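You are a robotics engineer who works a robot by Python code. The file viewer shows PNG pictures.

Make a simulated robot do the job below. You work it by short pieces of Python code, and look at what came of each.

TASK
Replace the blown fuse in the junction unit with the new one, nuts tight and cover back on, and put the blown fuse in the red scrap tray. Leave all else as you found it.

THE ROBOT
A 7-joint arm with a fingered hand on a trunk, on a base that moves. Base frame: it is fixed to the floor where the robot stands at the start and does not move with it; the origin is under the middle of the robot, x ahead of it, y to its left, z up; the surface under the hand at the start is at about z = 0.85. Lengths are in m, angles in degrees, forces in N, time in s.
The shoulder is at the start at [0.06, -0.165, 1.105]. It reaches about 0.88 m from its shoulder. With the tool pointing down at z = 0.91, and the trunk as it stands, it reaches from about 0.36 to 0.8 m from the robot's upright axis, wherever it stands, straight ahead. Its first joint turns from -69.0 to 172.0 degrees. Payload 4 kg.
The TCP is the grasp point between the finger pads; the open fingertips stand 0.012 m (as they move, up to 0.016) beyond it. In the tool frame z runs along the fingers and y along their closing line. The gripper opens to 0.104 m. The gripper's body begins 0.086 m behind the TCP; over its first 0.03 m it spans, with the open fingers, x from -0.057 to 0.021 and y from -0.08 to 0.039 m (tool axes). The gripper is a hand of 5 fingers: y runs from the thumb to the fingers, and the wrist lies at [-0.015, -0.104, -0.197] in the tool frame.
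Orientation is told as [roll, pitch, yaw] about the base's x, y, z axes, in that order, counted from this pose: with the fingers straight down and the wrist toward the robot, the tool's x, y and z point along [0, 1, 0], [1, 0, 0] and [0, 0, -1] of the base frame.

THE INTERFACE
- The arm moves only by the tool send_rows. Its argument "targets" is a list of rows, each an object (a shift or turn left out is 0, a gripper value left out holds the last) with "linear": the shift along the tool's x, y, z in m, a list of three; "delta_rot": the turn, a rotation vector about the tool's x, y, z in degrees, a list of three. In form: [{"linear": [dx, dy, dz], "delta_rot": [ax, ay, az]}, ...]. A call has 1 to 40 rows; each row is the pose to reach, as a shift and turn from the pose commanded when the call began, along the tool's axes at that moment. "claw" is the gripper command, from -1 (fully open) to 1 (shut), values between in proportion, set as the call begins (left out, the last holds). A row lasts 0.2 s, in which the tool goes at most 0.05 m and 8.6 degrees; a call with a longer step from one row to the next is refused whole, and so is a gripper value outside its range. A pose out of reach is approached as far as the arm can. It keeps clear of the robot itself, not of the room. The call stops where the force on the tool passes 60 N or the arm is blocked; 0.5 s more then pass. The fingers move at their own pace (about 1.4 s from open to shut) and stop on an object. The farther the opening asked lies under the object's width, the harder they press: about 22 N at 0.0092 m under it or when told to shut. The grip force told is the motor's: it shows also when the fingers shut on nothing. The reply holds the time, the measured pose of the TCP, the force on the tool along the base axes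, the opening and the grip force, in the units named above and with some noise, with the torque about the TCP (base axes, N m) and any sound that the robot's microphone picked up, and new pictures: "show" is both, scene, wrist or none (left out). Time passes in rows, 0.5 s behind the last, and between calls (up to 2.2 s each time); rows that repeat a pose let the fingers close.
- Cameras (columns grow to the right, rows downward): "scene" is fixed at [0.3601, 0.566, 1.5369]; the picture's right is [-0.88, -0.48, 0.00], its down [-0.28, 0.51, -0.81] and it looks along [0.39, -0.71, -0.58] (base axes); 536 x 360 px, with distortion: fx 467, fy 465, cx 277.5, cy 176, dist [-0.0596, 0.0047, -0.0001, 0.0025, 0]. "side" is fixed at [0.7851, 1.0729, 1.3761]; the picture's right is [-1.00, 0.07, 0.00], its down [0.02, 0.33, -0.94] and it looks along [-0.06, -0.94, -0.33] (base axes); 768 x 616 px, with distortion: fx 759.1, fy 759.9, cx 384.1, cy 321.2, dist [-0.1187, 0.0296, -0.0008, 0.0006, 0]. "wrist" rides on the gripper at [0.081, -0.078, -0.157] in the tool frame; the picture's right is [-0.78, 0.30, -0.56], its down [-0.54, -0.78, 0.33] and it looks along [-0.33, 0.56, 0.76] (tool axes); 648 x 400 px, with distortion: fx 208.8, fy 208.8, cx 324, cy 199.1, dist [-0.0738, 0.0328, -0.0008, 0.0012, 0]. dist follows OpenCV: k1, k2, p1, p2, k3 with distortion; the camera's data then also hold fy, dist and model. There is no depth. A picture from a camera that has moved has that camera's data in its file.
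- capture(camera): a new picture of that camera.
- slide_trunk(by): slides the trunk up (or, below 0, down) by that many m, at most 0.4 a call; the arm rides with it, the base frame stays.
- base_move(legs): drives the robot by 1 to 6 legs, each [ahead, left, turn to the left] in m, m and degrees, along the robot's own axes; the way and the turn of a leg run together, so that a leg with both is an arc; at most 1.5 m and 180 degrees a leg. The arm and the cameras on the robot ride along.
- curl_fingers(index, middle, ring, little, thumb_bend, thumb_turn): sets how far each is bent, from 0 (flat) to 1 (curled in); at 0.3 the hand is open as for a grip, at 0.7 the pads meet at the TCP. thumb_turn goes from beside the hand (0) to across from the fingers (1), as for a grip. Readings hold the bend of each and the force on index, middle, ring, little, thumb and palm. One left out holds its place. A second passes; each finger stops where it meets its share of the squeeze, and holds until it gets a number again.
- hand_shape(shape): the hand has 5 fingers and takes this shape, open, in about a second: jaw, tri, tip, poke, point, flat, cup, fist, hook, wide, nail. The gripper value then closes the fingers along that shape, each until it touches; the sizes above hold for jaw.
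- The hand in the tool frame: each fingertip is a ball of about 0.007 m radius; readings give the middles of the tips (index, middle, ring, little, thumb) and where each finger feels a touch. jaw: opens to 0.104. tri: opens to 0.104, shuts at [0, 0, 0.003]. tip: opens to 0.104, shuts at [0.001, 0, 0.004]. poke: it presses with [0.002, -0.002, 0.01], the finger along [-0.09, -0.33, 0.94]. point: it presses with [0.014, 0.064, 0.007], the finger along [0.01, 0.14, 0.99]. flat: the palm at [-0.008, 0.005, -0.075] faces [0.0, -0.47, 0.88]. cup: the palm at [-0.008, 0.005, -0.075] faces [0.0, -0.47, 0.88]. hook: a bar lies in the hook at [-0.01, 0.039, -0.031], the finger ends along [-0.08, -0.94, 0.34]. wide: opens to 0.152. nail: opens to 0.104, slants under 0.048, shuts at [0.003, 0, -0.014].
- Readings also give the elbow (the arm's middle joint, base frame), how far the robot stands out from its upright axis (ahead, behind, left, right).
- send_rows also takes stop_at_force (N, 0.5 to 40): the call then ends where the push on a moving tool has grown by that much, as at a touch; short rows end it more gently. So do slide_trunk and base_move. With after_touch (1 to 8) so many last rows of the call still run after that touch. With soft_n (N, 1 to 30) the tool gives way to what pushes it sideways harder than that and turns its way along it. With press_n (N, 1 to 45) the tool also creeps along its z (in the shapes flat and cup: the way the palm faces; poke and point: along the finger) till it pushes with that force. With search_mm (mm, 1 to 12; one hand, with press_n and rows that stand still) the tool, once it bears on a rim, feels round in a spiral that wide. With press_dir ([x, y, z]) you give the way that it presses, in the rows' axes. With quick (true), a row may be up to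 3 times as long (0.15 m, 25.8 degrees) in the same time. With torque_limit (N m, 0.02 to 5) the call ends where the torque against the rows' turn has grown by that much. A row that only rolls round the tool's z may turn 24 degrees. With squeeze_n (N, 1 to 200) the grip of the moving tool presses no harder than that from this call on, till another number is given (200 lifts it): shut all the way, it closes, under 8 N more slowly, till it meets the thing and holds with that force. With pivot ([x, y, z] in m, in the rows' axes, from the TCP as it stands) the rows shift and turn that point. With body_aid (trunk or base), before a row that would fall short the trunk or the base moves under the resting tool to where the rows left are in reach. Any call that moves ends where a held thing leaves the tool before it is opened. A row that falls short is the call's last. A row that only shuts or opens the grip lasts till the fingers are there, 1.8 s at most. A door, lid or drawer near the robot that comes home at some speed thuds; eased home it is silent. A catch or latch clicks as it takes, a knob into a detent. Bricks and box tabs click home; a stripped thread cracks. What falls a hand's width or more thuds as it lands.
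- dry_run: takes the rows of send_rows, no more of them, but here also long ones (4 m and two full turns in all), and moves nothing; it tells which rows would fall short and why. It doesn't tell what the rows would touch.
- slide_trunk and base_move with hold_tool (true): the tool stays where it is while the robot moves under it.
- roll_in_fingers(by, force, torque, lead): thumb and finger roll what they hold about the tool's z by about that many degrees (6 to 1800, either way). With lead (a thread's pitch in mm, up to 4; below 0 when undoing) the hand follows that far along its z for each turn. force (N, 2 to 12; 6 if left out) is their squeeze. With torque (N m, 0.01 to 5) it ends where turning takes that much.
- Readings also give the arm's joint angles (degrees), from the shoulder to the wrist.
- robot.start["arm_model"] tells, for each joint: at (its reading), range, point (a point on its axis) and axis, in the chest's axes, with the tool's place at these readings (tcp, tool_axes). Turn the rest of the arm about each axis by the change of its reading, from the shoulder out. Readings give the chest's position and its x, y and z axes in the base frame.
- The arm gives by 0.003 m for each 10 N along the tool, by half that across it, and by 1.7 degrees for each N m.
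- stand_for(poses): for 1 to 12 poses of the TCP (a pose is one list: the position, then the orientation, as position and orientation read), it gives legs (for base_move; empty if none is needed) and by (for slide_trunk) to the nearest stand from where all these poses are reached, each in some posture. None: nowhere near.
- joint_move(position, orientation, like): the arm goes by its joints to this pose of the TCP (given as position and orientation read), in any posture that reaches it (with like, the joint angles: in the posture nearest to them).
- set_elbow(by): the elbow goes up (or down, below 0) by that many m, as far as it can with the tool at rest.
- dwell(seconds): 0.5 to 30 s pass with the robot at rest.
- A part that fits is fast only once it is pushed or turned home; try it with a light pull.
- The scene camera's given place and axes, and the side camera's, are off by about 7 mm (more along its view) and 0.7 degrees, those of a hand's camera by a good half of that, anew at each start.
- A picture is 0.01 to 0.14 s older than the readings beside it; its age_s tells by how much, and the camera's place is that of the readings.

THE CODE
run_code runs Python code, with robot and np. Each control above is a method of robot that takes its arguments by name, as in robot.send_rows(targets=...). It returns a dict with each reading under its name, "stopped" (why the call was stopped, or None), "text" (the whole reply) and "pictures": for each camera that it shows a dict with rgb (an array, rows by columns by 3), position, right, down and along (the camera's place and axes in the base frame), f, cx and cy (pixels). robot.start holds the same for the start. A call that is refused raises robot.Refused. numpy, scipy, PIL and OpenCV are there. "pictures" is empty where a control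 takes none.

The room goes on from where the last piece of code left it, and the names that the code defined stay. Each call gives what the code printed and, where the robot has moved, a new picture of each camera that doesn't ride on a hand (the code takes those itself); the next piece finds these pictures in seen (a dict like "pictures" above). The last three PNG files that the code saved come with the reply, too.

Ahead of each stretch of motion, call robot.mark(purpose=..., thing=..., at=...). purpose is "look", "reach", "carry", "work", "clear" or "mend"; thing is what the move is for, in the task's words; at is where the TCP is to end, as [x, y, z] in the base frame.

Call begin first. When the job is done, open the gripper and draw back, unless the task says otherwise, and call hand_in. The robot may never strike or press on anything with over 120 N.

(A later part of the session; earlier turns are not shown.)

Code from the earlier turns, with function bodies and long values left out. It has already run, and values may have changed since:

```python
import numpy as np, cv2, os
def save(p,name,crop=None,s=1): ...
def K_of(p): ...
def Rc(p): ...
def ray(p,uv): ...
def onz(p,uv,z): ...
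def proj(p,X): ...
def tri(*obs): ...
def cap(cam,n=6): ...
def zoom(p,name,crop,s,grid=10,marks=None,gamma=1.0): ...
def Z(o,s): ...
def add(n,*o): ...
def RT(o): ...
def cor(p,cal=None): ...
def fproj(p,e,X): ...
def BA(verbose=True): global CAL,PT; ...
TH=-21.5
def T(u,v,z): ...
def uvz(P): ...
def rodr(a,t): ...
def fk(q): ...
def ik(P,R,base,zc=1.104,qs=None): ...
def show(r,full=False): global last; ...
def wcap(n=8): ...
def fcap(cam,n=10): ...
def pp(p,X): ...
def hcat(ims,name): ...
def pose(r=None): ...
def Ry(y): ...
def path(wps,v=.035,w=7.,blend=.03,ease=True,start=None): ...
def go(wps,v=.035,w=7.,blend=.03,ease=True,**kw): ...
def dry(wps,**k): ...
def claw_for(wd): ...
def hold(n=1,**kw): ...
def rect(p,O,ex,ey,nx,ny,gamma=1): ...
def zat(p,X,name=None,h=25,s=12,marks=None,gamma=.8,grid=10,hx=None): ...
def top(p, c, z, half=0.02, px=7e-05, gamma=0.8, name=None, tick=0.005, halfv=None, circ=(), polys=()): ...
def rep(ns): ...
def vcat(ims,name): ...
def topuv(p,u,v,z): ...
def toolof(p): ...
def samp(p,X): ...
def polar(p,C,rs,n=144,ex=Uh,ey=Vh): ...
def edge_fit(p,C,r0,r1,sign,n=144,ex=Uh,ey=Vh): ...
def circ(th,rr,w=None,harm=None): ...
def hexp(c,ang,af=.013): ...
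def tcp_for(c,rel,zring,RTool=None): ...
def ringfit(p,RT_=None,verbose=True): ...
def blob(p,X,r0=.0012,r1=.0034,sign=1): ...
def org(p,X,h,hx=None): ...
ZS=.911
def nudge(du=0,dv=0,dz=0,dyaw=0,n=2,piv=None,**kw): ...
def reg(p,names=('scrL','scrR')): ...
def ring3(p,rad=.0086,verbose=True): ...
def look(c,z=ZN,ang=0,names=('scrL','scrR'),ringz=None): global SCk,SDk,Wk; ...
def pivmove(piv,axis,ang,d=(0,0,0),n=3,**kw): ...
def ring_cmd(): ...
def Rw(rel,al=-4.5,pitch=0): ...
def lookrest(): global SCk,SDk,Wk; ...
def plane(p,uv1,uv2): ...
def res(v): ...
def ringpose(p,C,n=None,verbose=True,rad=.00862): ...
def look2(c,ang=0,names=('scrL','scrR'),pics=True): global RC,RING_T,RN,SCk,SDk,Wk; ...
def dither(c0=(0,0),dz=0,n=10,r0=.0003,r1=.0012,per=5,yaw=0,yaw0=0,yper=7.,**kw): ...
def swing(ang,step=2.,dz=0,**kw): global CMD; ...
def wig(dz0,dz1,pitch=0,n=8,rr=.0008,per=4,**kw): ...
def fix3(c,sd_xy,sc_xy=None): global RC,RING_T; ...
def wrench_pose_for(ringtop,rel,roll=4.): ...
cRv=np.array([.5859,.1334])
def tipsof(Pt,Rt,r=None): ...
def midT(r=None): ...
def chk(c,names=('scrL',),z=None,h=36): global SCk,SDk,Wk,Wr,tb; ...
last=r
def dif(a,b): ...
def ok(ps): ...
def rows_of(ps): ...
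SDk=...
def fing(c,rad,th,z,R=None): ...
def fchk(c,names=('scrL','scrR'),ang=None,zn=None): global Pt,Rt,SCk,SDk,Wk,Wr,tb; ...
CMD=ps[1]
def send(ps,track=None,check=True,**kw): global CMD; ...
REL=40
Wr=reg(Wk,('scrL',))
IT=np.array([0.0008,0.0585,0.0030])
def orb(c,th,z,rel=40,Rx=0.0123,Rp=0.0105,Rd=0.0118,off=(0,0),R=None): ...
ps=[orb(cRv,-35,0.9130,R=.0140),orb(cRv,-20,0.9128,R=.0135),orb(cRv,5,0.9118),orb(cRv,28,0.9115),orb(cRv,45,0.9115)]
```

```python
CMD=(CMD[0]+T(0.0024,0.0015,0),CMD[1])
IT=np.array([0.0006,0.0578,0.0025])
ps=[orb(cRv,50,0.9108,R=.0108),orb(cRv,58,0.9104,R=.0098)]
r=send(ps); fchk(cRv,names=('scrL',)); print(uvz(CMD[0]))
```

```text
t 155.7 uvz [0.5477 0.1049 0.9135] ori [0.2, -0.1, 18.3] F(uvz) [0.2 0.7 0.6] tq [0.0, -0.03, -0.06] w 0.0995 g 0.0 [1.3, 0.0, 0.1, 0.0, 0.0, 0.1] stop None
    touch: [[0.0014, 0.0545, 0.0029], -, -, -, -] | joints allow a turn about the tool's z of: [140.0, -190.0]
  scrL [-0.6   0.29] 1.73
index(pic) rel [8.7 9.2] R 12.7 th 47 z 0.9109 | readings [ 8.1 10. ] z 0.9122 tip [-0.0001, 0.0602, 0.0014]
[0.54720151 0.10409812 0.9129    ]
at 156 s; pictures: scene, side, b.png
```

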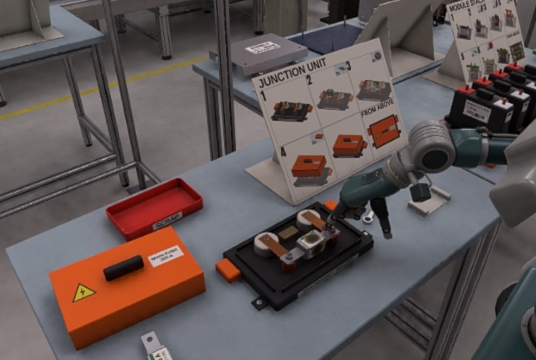

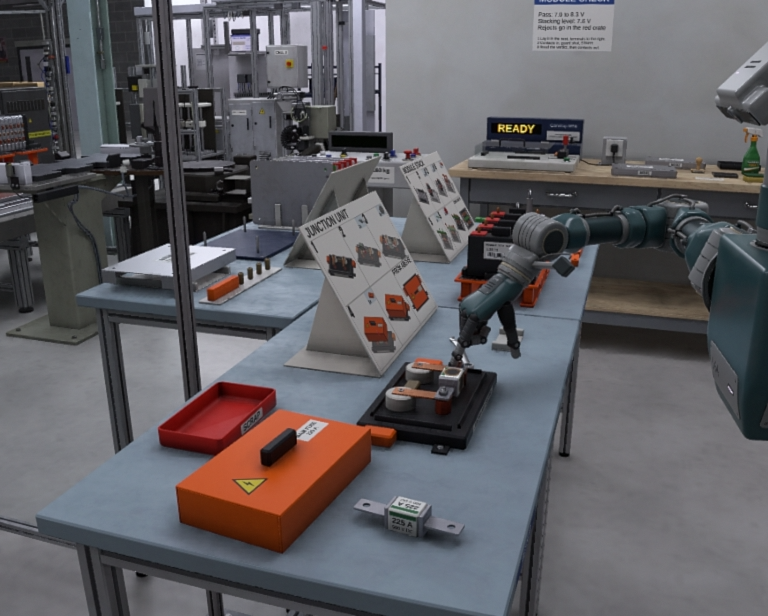

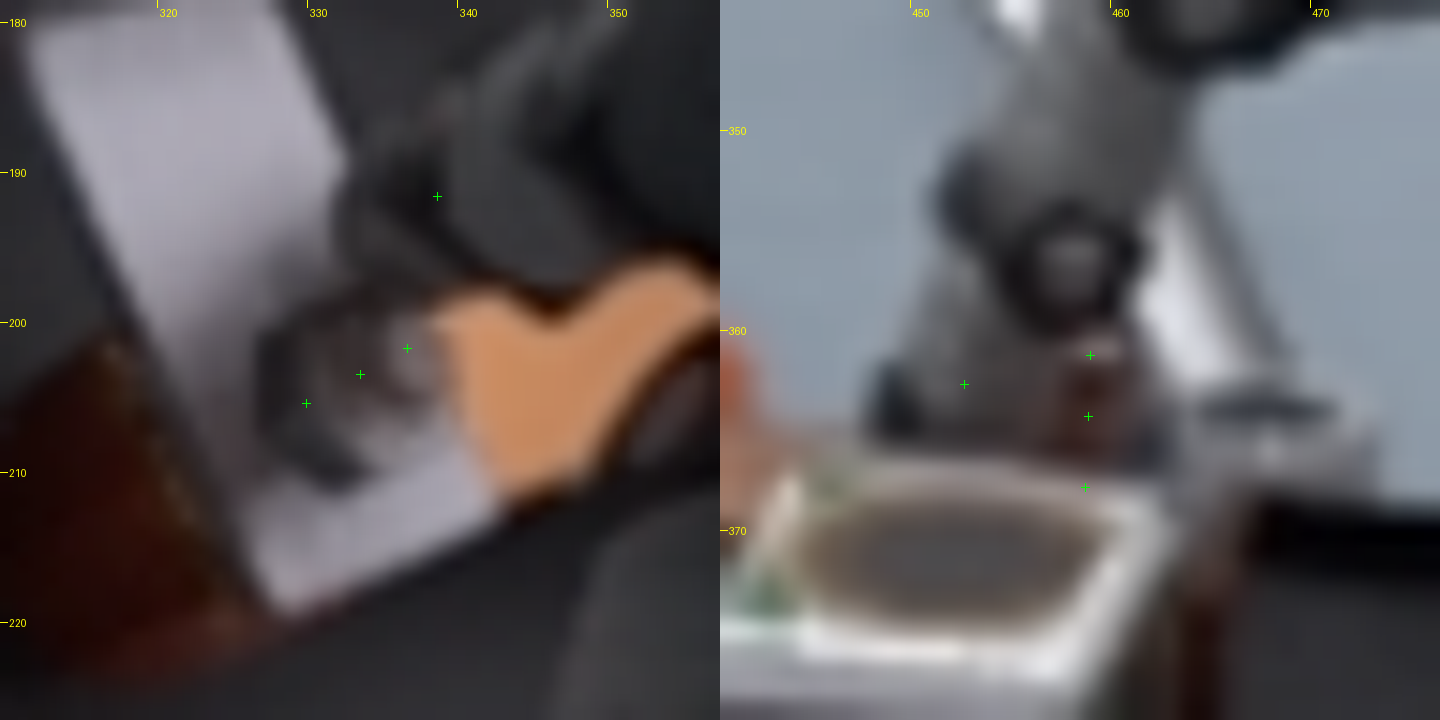

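```python
def lap(c,t,z,rel=40,yp=0.0090,yd=0.0170,Rx=0.0131,x0=0.0,dzd=0.0012,sg=1):
    tt=np.radians(t); a=np.radians(rel)
    y=(yp-yd)/2+(yp+yd)/2*np.cos(tt); x=Rx*np.sin(tt)-sg*0.0005+x0
    u=c[0]+y*np.cos(a)-x*np.sin(a); v=c[1]+y*np.sin(a)+x*np.cos(a)
    Rr=Ry(TH+rel)
    return (T(u,v,z+dzd*(1-np.cos(tt))/2)-Rr@IT,Rr)
ts=np.arange(45,360*2+256,30)
ps=[lap(cRv,t,0.9104) for t in ts]
print(len(ps),ts[-1]%360)
robot.mark(purpose='work',thing='right fuse nut',at=list(map(float,ps[-1][0])))
r=send(ps); fchk(cRv,names=('scrL',)); print(uvz(CMD[0]))
def nutview(c,zs,ang=0,name='/tmp/a.png'):
    hcat([top(Wr,c,z,half=0.012,px=5e-5,polys=[hexp(c,ang)],circ=[(*c,0.004)]) for z in zs],name)
nutview(cRv,(0.907,0.909,0.911))
```

```text
32 255
t 162.5 uvz [0.5451 0.0818 0.9145] ori [0.3, 0.0, 18.4] F(uvz) [ 0.2  0.2 -0.3] tq [0.0, 0.02, -0.01] w 0.0987 g 0.1 [0.0, 0.0, 0.1, 0.0, 0.0, 0.0] stop None
    joints allow a turn about the tool's z of: [140.0, -190.0]
  scrL [-0.41  0.72] 1.72
index(pic) rel [  3.6 -15.9] R 16.3 th -77 z 0.9118 | readings [  3.5 -14.3] z 0.9120 tip [0.0002, 0.058, 0.0025]
[0.54482165 0.08097708 0.91365529]
at 163 s; pictures: scene, side, b.png, a.png
```

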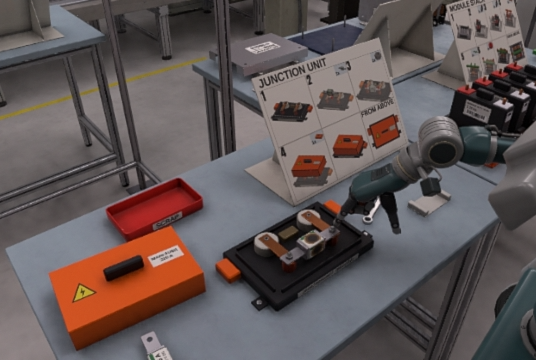

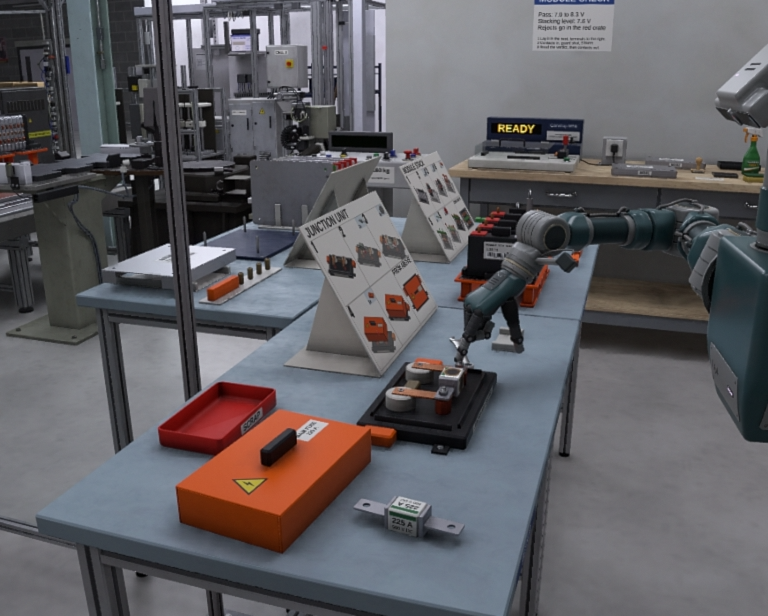

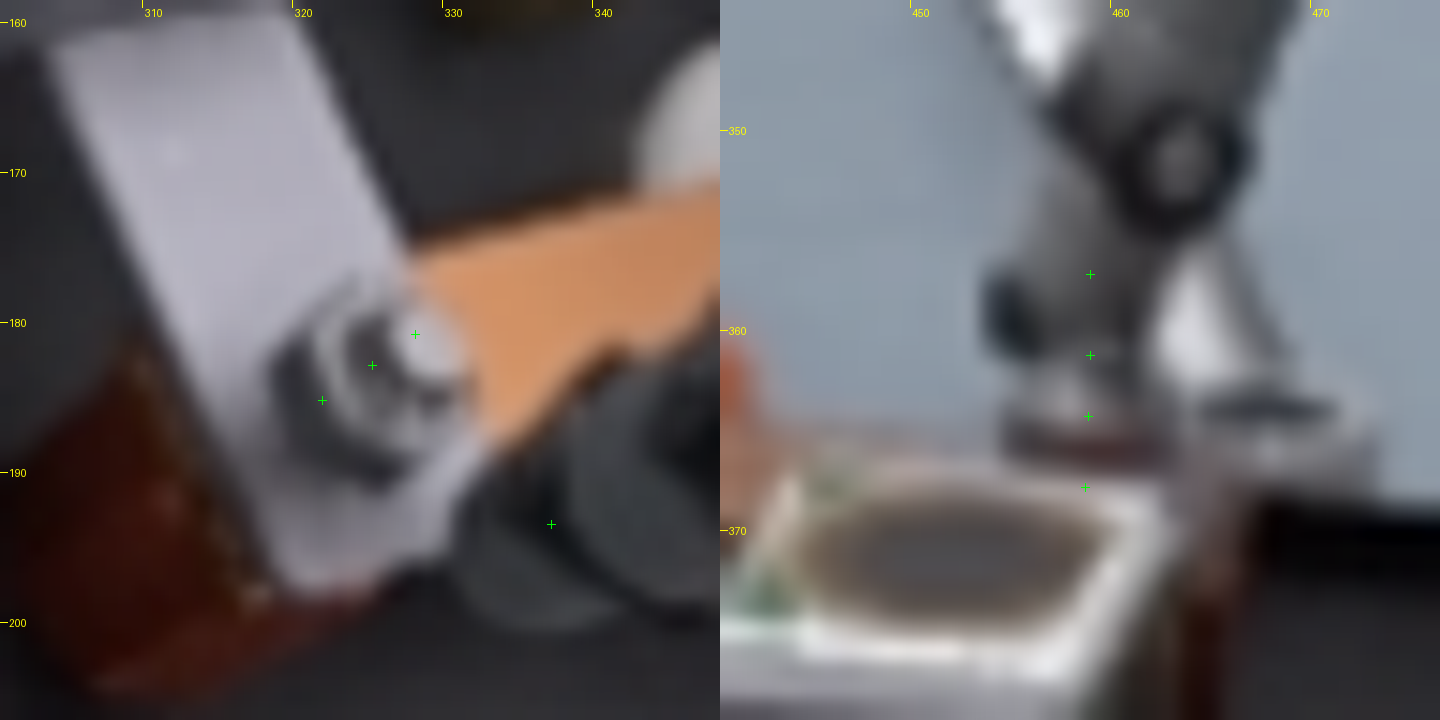

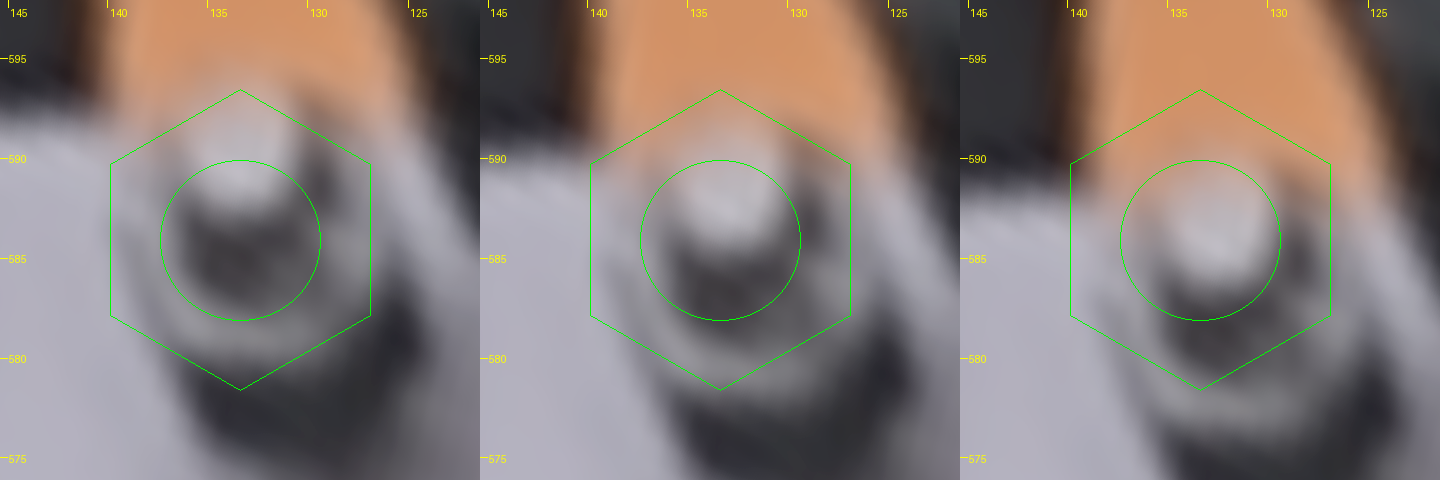

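```python
Wk=wcap(12); Wr=reg(Wk,('scrL',))
def studreg(p,c,z=ZS,r0=.0015,r1=.0042):
    C,rr=blob(p,T(*c,z),r0=r0,r1=r1,sign=1); return C,rr
print(uvz(studreg(Wr,cRv)[0]))
hcat([top(Wr,cRv,0.9005,half=0.012,px=5e-5,polys=[hexp(cRv,a_)]) for a_ in (-20,-10,0)],'/tmp/a.png')
```

```text
  scrL [-0.4   0.73] 1.74
[0.58472372 0.13220538 0.911     ]
at 163 s; pictures: a.png
```

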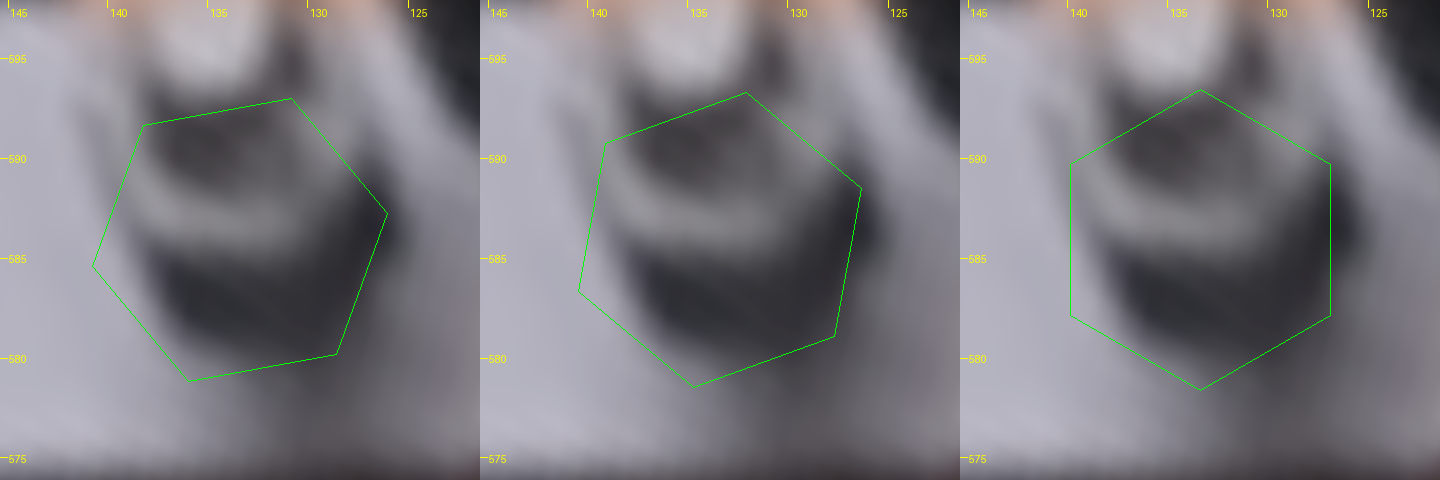

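```python
def pinch(c,rel,z,mt):
    Rr=Ry(TH+rel); return (T(c[0],c[1],z)-Rr@mt,Rr)
MT=np.array([0.001,0.0,0.004])
tgt=pinch(cRv,-5,0.9185,MT)
P0,Rc0=CMD
ps=path([(P0+T(0.004,0.006,0.012),Ry(TH+35)),(T(.575,.122,.930),Ry(TH+8)),tgt],v=0.018,w=8,blend=0.008)
print(len(ps))
if ok(ps):
    robot.mark(purpose='reach',thing='right fuse nut',at=list(map(float,tgt[0])))
    r=robot.hand_shape(shape='tip'); show(r); print(r['fingertips'])
    r=send(ps,claw=claw_for(0.021)); print(r['fingertips'],r['bend'],r['joint angles'])
    chk(cRv); print(uvz(CMD[0]))
```

```text
7
t 163.4 uvz [0.5446 0.0818 0.9145] ori [0.2, -0.1, 18.4] F(uvz) [ 0.7 -0.2  0.1] tq [0.02, 0.01, -0.01] w 0.0987 g 0.1 [0.1, 0.0, 0.1, 0.1, 0.1, 0.1] stop None
[[0.0002, 0.058, 0.0025], [-0.0086, -0.004, -0.0463], [-0.0252, -0.0068, -0.055], [-0.0355, -0.0081, -0.0619], [-0.0001, -0.0605, 0.0028]]
t 165.4 uvz [0.5871 0.132  0.9221] ori [0.1, 0.2, -26.6] F(uvz) [-0.2  0.3  0. ] tq [-0.04, 0.0, -0.01] w 0.0188 g 0.0 [0.1, 0.1, 0.0, 0.0, 0.0, 0.1] stop None
    joints allow a turn about the tool's z of: [100.0, -230.0]
[[0.0005, 0.0173, 0.004], [-0.0086, -0.004, -0.0463], [-0.0252, -0.0068, -0.055], [-0.0353, -0.0085, -0.0599], [0.0, -0.0172, 0.0027]] [0.62, 0.93, 0.95, 0.96, 0.63, 1.0] [111.0, 74.3, -110.4, 133.3, 57.9, -75.9, 77.4]
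  scrL [0.61 0.91] 2.13
tool [0.5871 0.1322 0.9217] tips [array([0.6043, 0.1312, 0.9177]), array([0.5699, 0.1337, 0.9191])] mid [0.5871 0.1324 0.9184]
[0.58581284 0.13240381 0.9225    ]
at 165 s; pictures: scene, side, b.png
```

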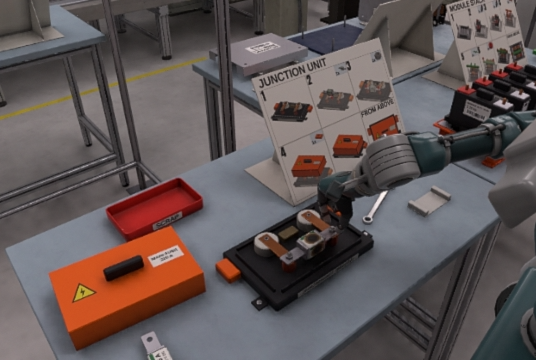

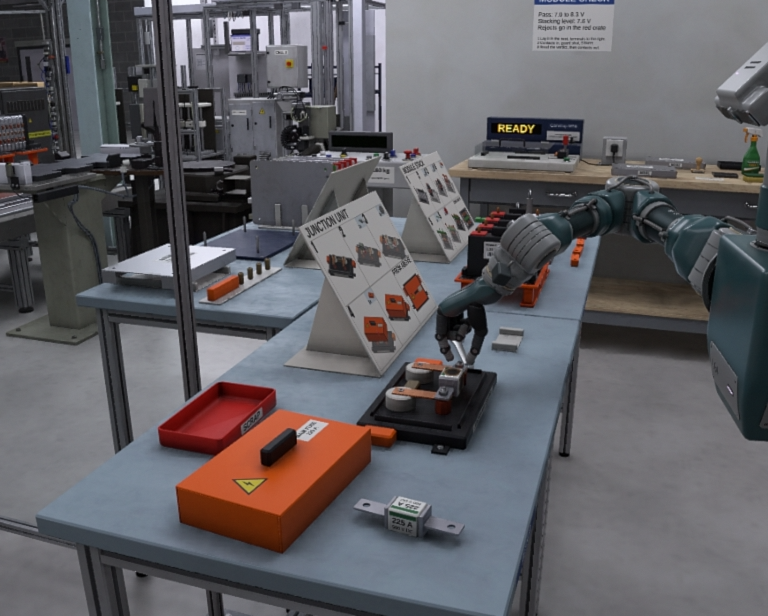

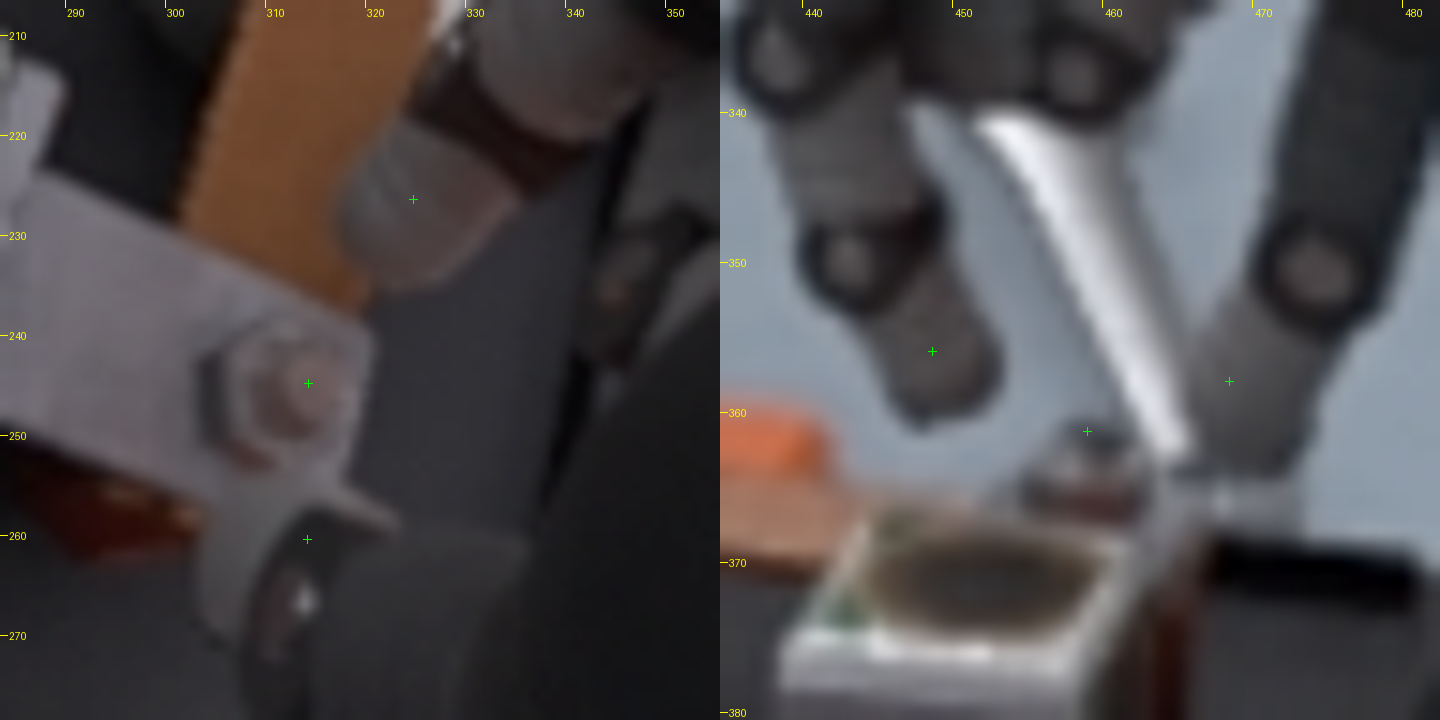

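```python
CMD=(CMD[0]+T(0.0011,-0.0002,-0.0004),CMD[1]); MT=np.array([0.0003,0.0,0.0034])
ZP=0.9113
r=send([pinch(cRv,-5,0.915,MT),pinch(cRv,-5,ZP,MT)])
r=send([CMD],claw=1,squeeze_n=8); print(r['fingertips'],r['bend'])
chk(cRv); print(uvz(CMD[0]))
```

```text
t 166.2 uvz [0.5868 0.1333 0.9136] ori [0.1, 0.3, -26.5] F(uvz) [0.  0.2 0.6] tq [0.01, 0.01, -0.03] w 0.0188 g 0.1 [0.1, 0.1, 0.1, 0.0, 0.1, 0.0] stop None
    joints allow a turn about the tool's z of: [100.0, -230.0]
t 167.5 uvz [0.5867 0.1333 0.9139] ori [0.0, 0.2, -26.7] F(uvz) [ 1.2 -0.7  1.2] tq [0.01, 0.0, -0.04] w 0.0089 g 7.7 [7.4, 0.1, 0.1, 0.0, 6.4, 0.0] stop None
    mean force: [0.22, -0.34, 0.6] | touch: [[0.0007, 0.0064, 0.005], -, -, -, [0.0, -0.0059, 0.0051]] | joints allow a turn about the tool's z of: [100.0, -230.0]
[[0.0009, 0.0109, 0.0031], [-0.0091, -0.0027, -0.052], [-0.025, -0.0064, -0.0602], [-0.0369, -0.007, -0.0659], [-0.0001, -0.0108, 0.0032]] [0.66, 0.96, 0.98, 0.99, 0.67, 1.0]
  scrL [0.06 0.03] 2.14
tool [0.586  0.1331 0.9144] tips [array([0.5969, 0.133 , 0.9113]), array([0.5752, 0.134 , 0.9113])] mid [0.5861 0.1335 0.9113]
[0.58587385 0.13310114 0.9147    ]
at 168 s; pictures: scene, side, b.png
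```

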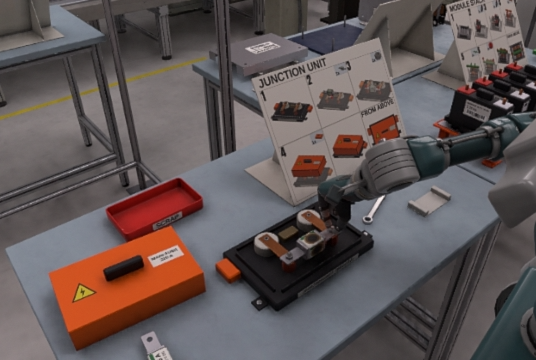

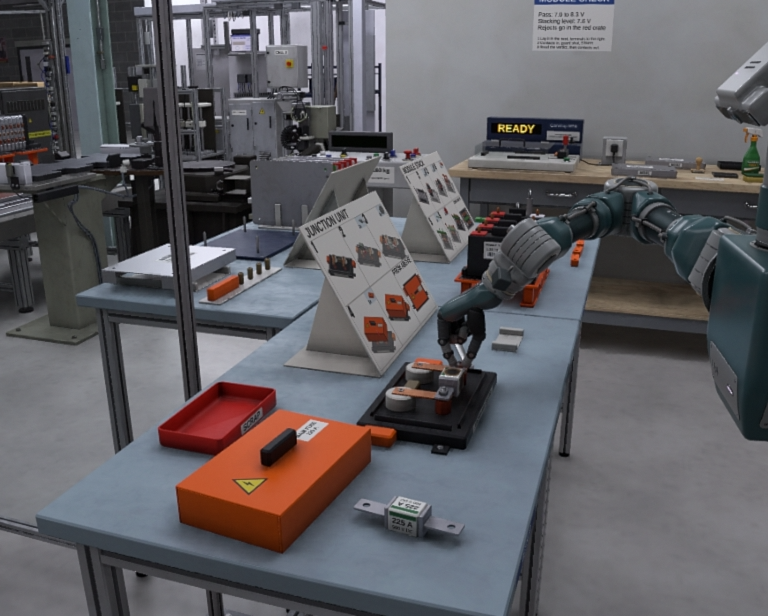

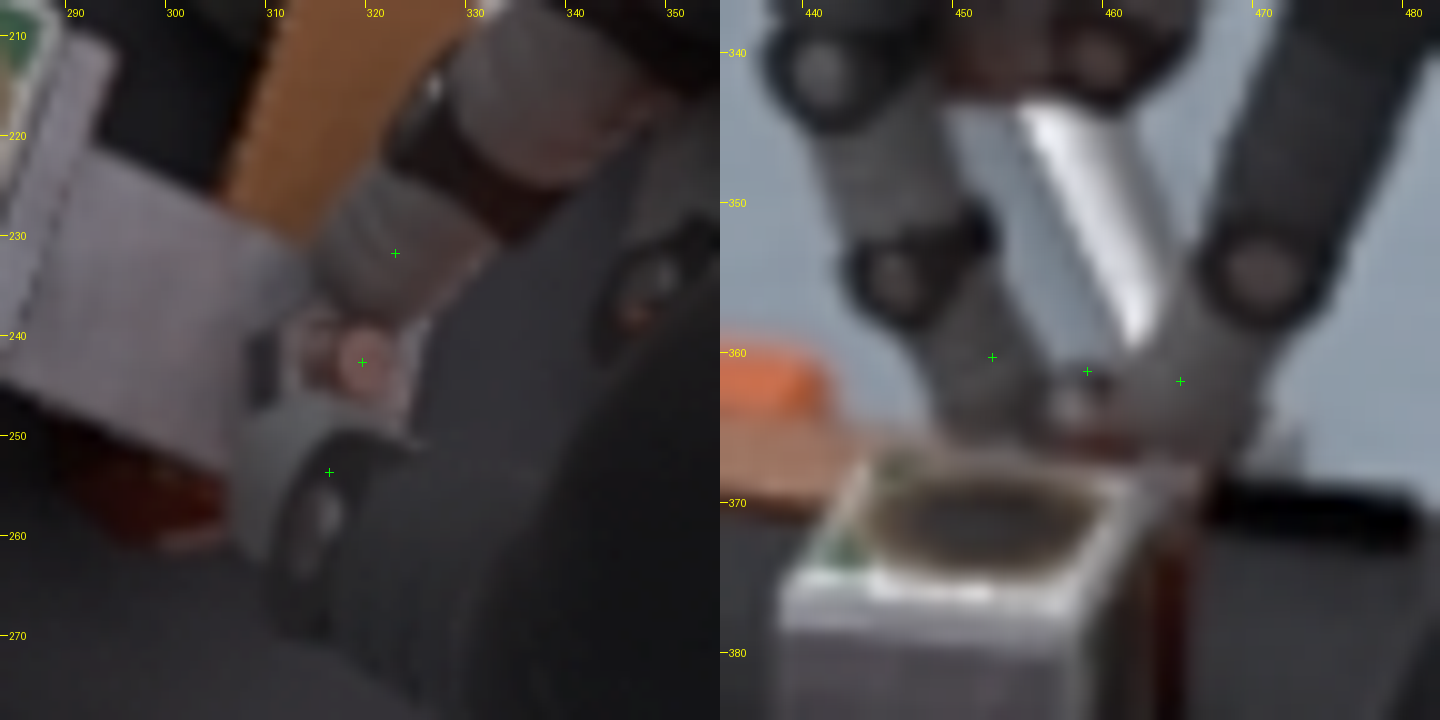

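```python
def rollrows(ang,step=18,dz=0.0,ease=True):
    P,R=CMD; n=int(np.ceil(abs(ang)/step+(0.9 if ease else 0)-1e-6)); wt=np.ones(n)
    if ease and n>=3: wt[0]=.6; wt[-1]=.5
    f=np.cumsum(wt)/wt.sum()
    return [(P+np.array([0,0,dz*x]),R@rodr(np.array([0,0,1.]),-np.radians(ang*x))) for x in f]
robot.mark(purpose='work',thing='right fuse nut',at=list(map(float,CMD[0])))
ps=rollrows(180,16)
t0=last['clock']
r=send(ps,torque_limit=0.2); print(len(ps),r['clock']-t0,r['fingertips'],r['bend'],r['joint angles'])
chk(cRv,names=()); print(uvz(CMD[0]))
```

```text
t 170.6 uvz [0.586  0.1343 0.9178] ori [-0.5, -0.3, 153.2] F(uvz) [ 0.9 -2.1  8.7] tq [-0.04, 0.0, 0.01] w 0.0065 g 8.6 [7.8, 0.1, 0.0, 0.0, 9.1, 0.1] stop None
    touch: [[0.002, 0.0057, 0.0094], -, -, -, [-0.0016, -0.0061, 0.0085]] | joints allow a turn about the tool's z of: [280.0, -50.0]
13 3.0999999999999943 [[0.0017, 0.006, 0.0022], [-0.0082, -0.0026, -0.0571], [-0.0248, -0.0045, -0.0652], [-0.0374, -0.0067, -0.07], [0.0027, -0.0053, 0.0024]] [0.71, 1.0, 1.0, 1.0, 0.68, 1.0] [100.5, 50.5, -104.4, 86.6, 125.9, -108.1, -127.9]
tool [0.5871 0.1318 0.9187] tips [array([0.5809, 0.1307, 0.9165]), array([0.5921, 0.1287, 0.9163])] mid [0.5865 0.1297 0.9164]
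[0.58587385 0.13310114 0.9147    ]
at 171 s; pictures: scene, side, b.png
```

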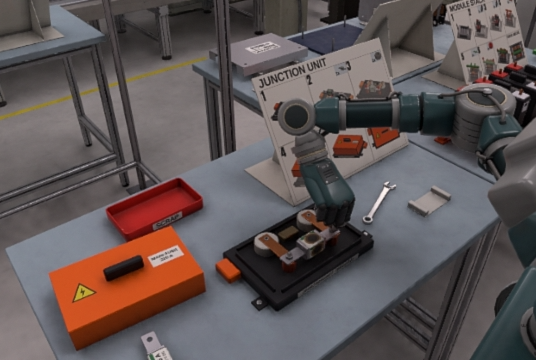

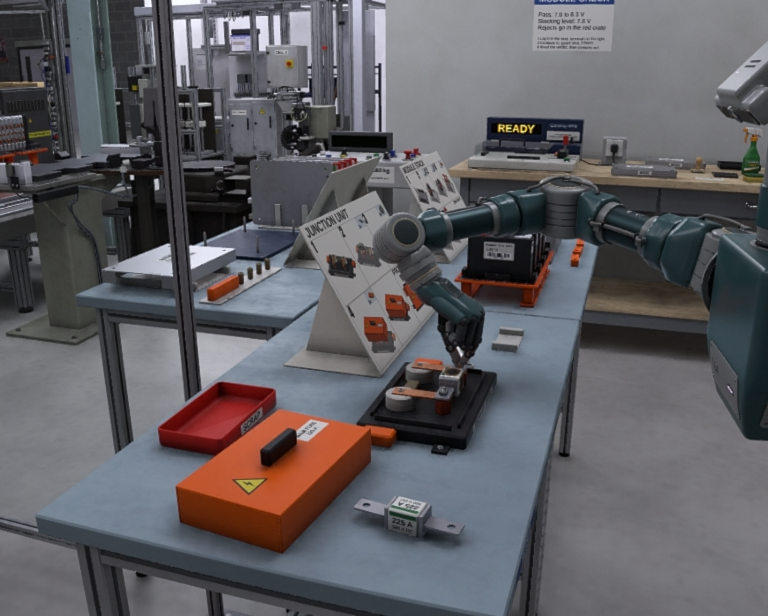

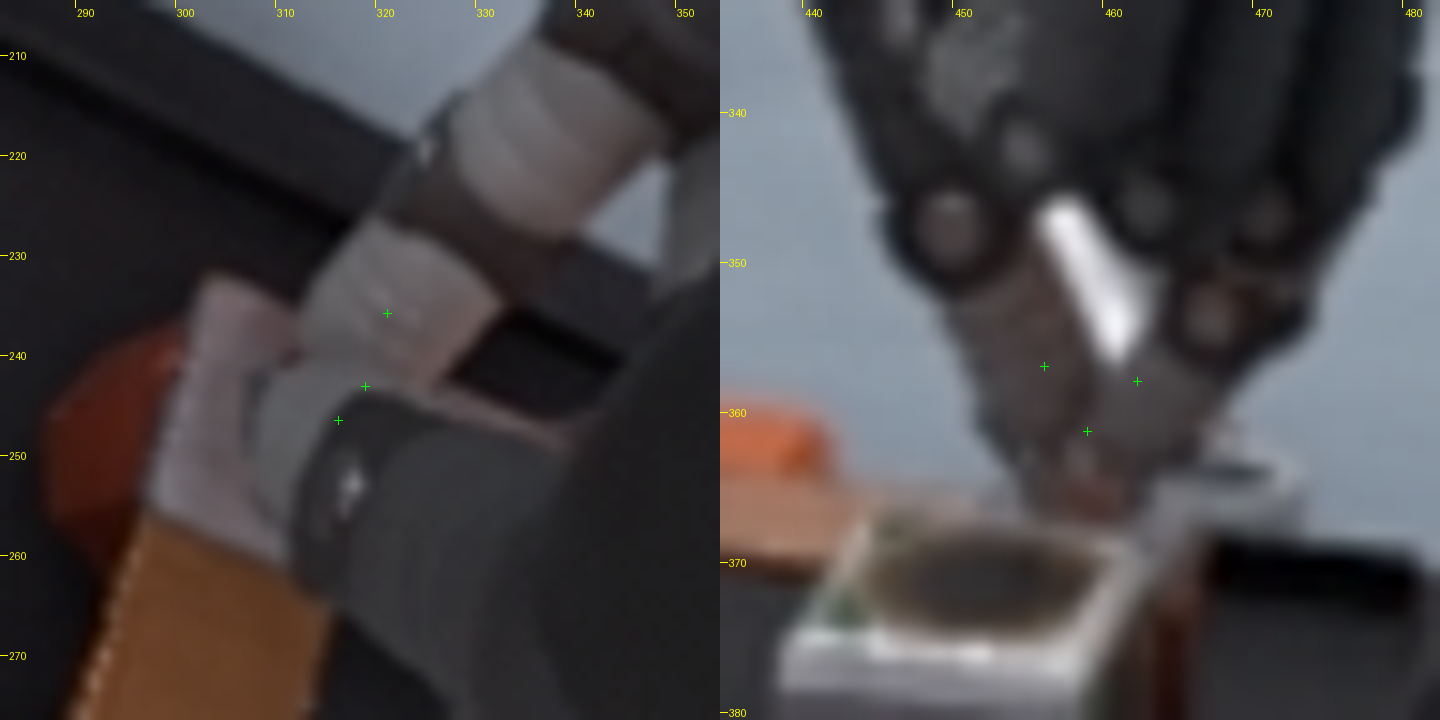

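```python
ps=[CMD]+rollrows(-180,20)
t0=last['clock']
r=send(ps,claw=claw_for(0.022),torque_limit=0.2); print(len(ps),r['clock']-t0,r['fingertips'],r['bend'],r['joint angles'])
chk(cRv); print(uvz(CMD[0]))
nutview(cRv,(0.9005,0.907,0.911),ang=25)
```

```text
t 174.5 uvz [0.586  0.1323 0.9155] ori [0.4, -0.1, -26.7] F(uvz) [1.  0.2 0.4] tq [0.0, -0.03, 0.0] w 0.0233 g 0.0 [0.0, 0.1, 0.0, 0.0, 0.0, 0.0] stop None
    joints allow a turn about the tool's z of: [100.0, -230.0]
11 3.9000000000000057 [[0.0002, 0.0179, 0.0041], [-0.0074, -0.0042, -0.0474], [-0.0253, -0.0079, -0.0553], [-0.0362, -0.0076, -0.0623], [0.0003, -0.0199, 0.0032]] [0.61, 0.93, 0.95, 0.96, 0.6, 1.0] [107.3, 74.5, -108.9, 133.8, 55.3, -75.5, 78.7]
  scrL [0.34 0.19] 2.15
tool [0.5864 0.1329 0.9148] tips [array([0.6042, 0.1315, 0.9107]), array([0.5666, 0.135 , 0.9116])] mid [0.5854 0.1332 0.9111]
[0.58587385 0.13310114 0.9147    ]
at 174 s; pictures: scene, side, b.png, a.png
```

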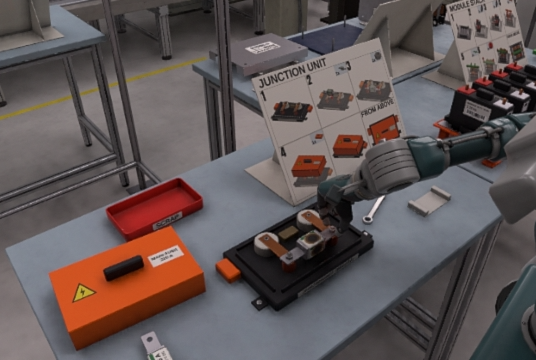

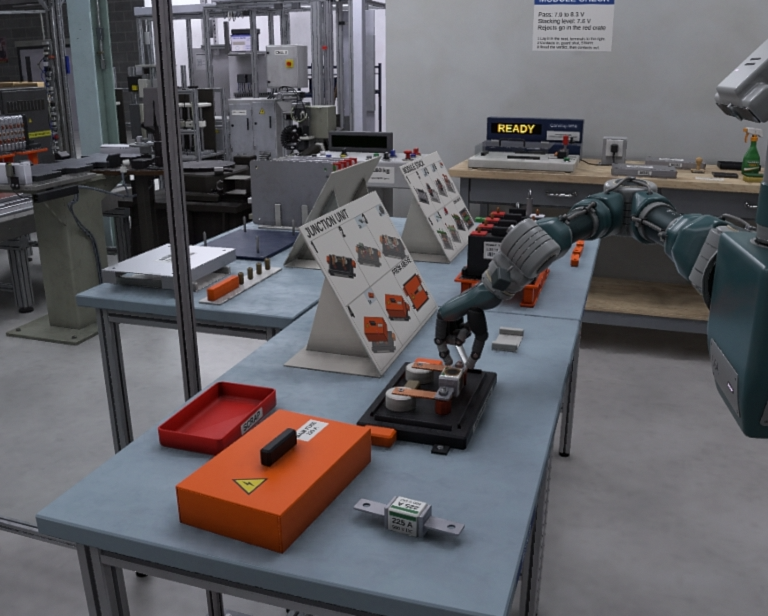

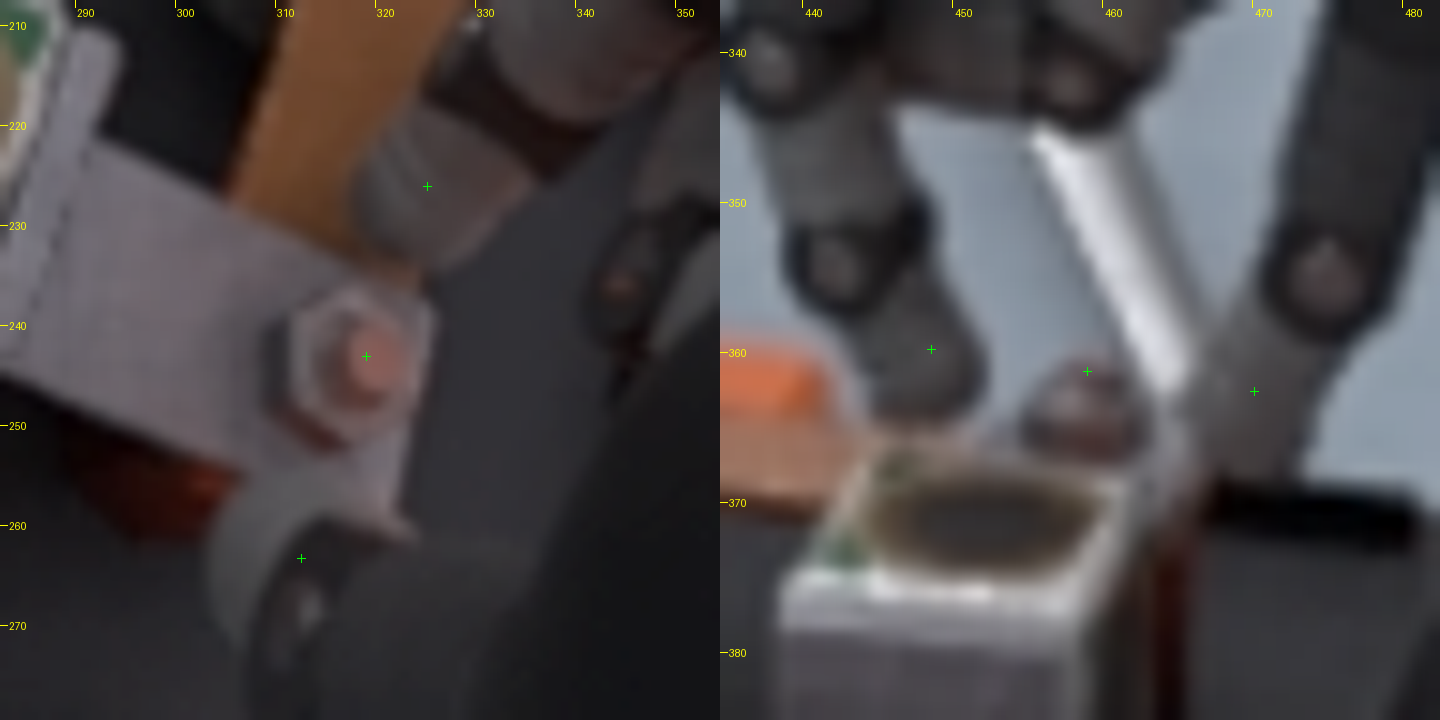

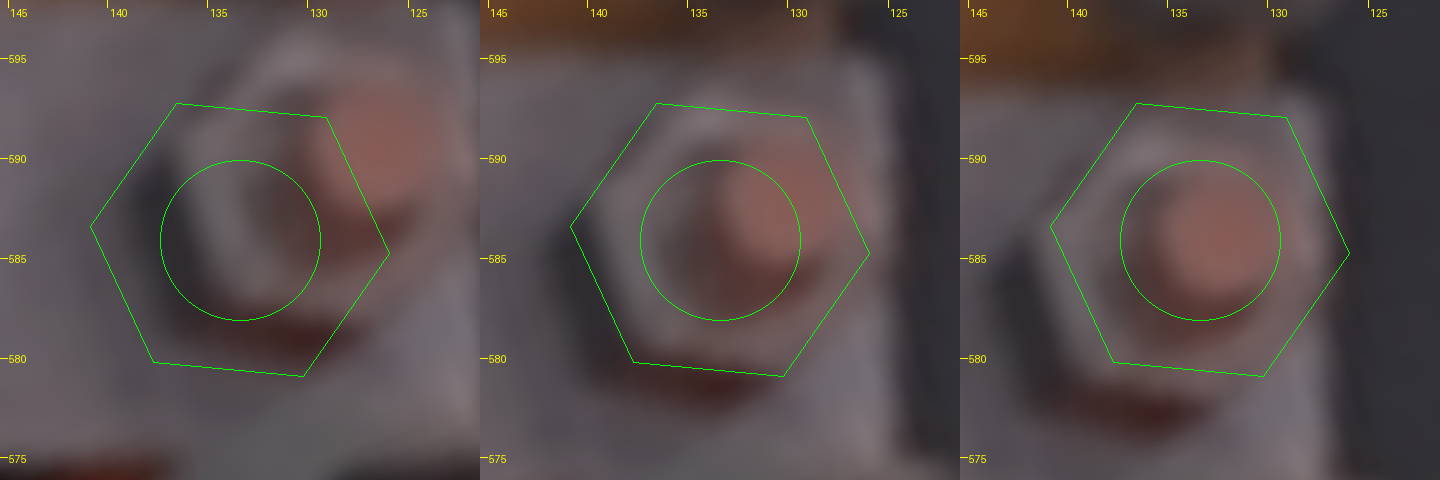

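```python
cRv=np.array([.5859,.1329])
def strokerows(c,rel0,rel1,z0,z1,step=20,lead=(2.0,)):
    """first rows: small turn while the fingers move; then pure rolls; rise only in the first row"""
    sg=np.sign(rel1-rel0); out=[]; P=T(c[0],c[1],z1+0.0034)
    a=rel0
    for l in lead:
        a+=sg*l; out.append((P,Ry(TH+a)))
    ang=abs(rel1-a); n=int(np.ceil(ang/step+0.7-1e-6)); wt=np.ones(n); wt[0]=.7; wt[-1]=.6
    for f in np.cumsum(wt)/wt.sum(): out.append((P,Ry(TH+a+sg*ang*f)))
    return out
ZP=0.9104
ps=strokerows(cRv,-5,175,ZP,ZP,step=20,lead=(-2,-1))
t0=last['clock']
r=send(ps,claw=claw_for(0.0085),squeeze_n=200,torque_limit=0.25); print(len(ps),r['clock']-t0,r['fingertips'],r['bend'])
chk(cRv,names=()); print(uvz(CMD[0]))
```

```text
t 176.7 uvz [0.5925 0.1312 0.9185] ori [-1.4, -0.5, 56.3] F(uvz) [1.8 2.4 5.4] tq [0.09, -0.02, 0.02] w 0.0099 g 8.3 [8.8, 0.1, 0.0, 0.0, 0.1, 0.0] stop stopped in row 9: the held thing left the tool; the commanded pose is now the measured one
    touch: [[0.0019, 0.0045, 0.0072], -, -, -, -] | joints allow a turn about the tool's z of: [180.0, -150.0] | stopped in row 9: the held thing left the tool; the commanded pose is now the measured one
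12 2.1999999999999886 [[0.0028, 0.0056, 0.0033], [-0.008, -0.0017, -0.0579], [-0.0241, -0.0045, -0.0651], [-0.0363, -0.0062, -0.0696], [0.0008, -0.0051, -0.0006]] [0.71, 1.0, 1.0, 1.0, 0.66, 1.0]
tool [0.5928 0.1318 0.9197] tips [array([0.5914, 0.1379, 0.9164]), array([0.591 , 0.127 , 0.9203])] mid [0.5912 0.1324 0.9183]
[0.59254656 0.13119812 0.9185    ]
at 177 s; pictures: scene, side, b.png
```

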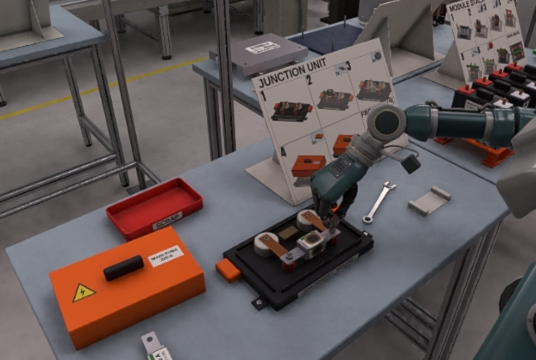

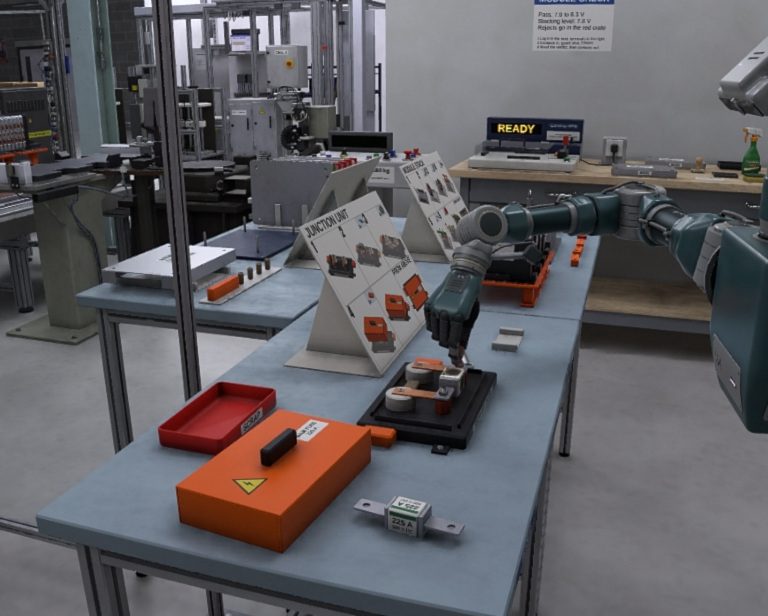

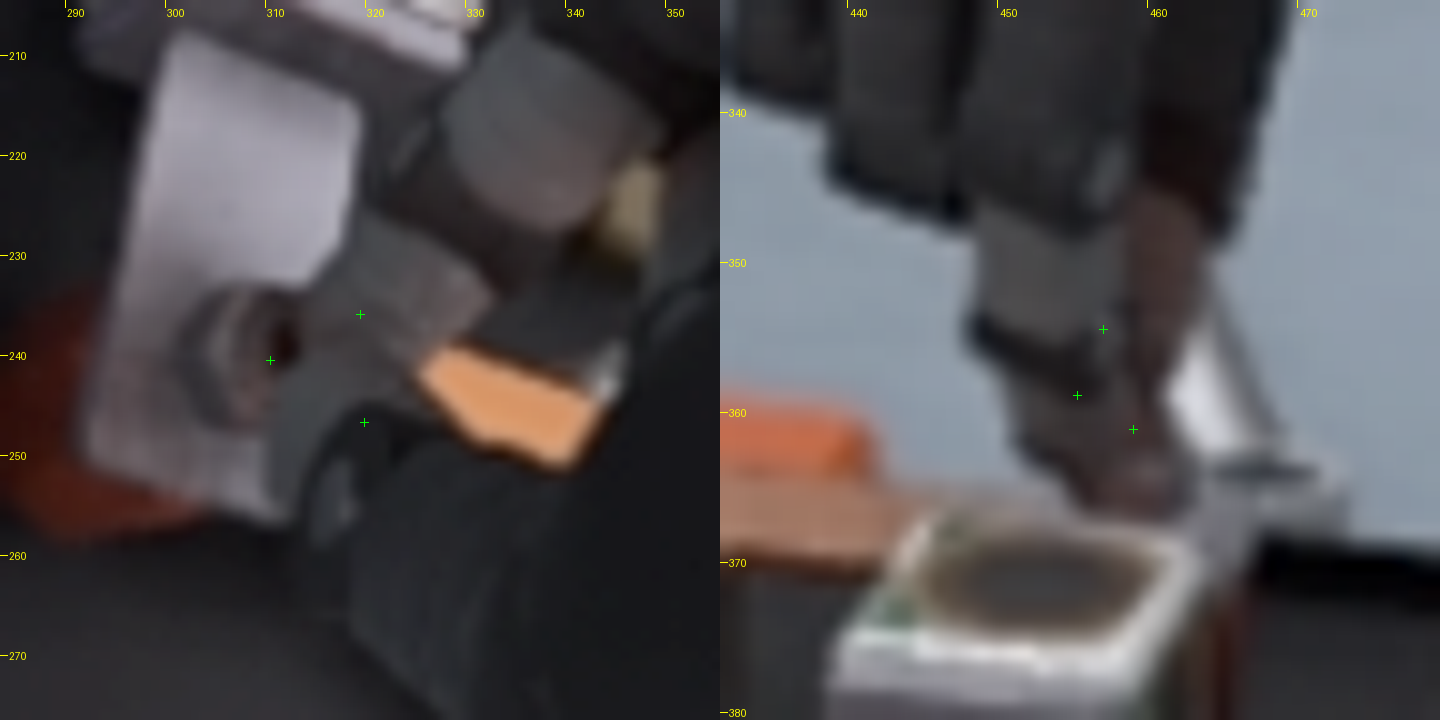

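```python
P0,Rc0=CMD
tgt=pinch(cRv,0,0.9102,MT)
ps=path([(T(.5885,.1325,.9215),Ry(TH+66)),(T(*cRv,.9205),Ry(TH+16)),tgt],v=0.008,w=8.3,blend=0.004)
print(len(ps))
robot.mark(purpose='mend',thing='right fuse nut',at=list(map(float,tgt[0])))
r=send(ps,claw=claw_for(0.0205)); print(r['fingertips'],r['bend'],r['joint angles'])
chk(cRv); print(uvz(CMD[0]))
nutview(cRv,(0.9015,0.908,0.911),ang=25); Wa=Wr; SDa=SDk
```

```text
11
t 179.3 uvz [0.5873 0.1319 0.912 ] ori [-0.2, -0.1, -21.5] F(uvz) [-0.3 -0.1  2.1] tq [-0.03, -0.02, 0.02] w 0.0203 g 0.2 [1.5, 0.0, 0.1, 0.1, 0.4, 0.0] stop None
    touch: [[0.0029, 0.0197, 0.0119], -, -, -, [0.0004, -0.0149, 0.01]] | joints allow a turn about the tool's z of: [100.0, -230.0]
[[0.0003, 0.0162, 0.0039], [-0.0091, -0.0037, -0.0478], [-0.0248, -0.0072, -0.0557], [-0.0371, -0.008, -0.0621], [0.0, -0.018, 0.0033]] [0.62, 0.93, 0.95, 0.96, 0.63, 1.0] [98.4, 76.4, -101.8, 132.9, 53.8, -72.2, 71.8]
  scrL [-0.3   0.83] 2.08
tool [0.5871 0.1314 0.9118] tips [array([0.6033, 0.1318, 0.9079]), array([0.5691, 0.1314, 0.9086])] mid [0.5862 0.1316 0.9082]
[0.5859 0.1326 0.9136]
at 179 s; pictures: scene, side, b.png, a.png
```

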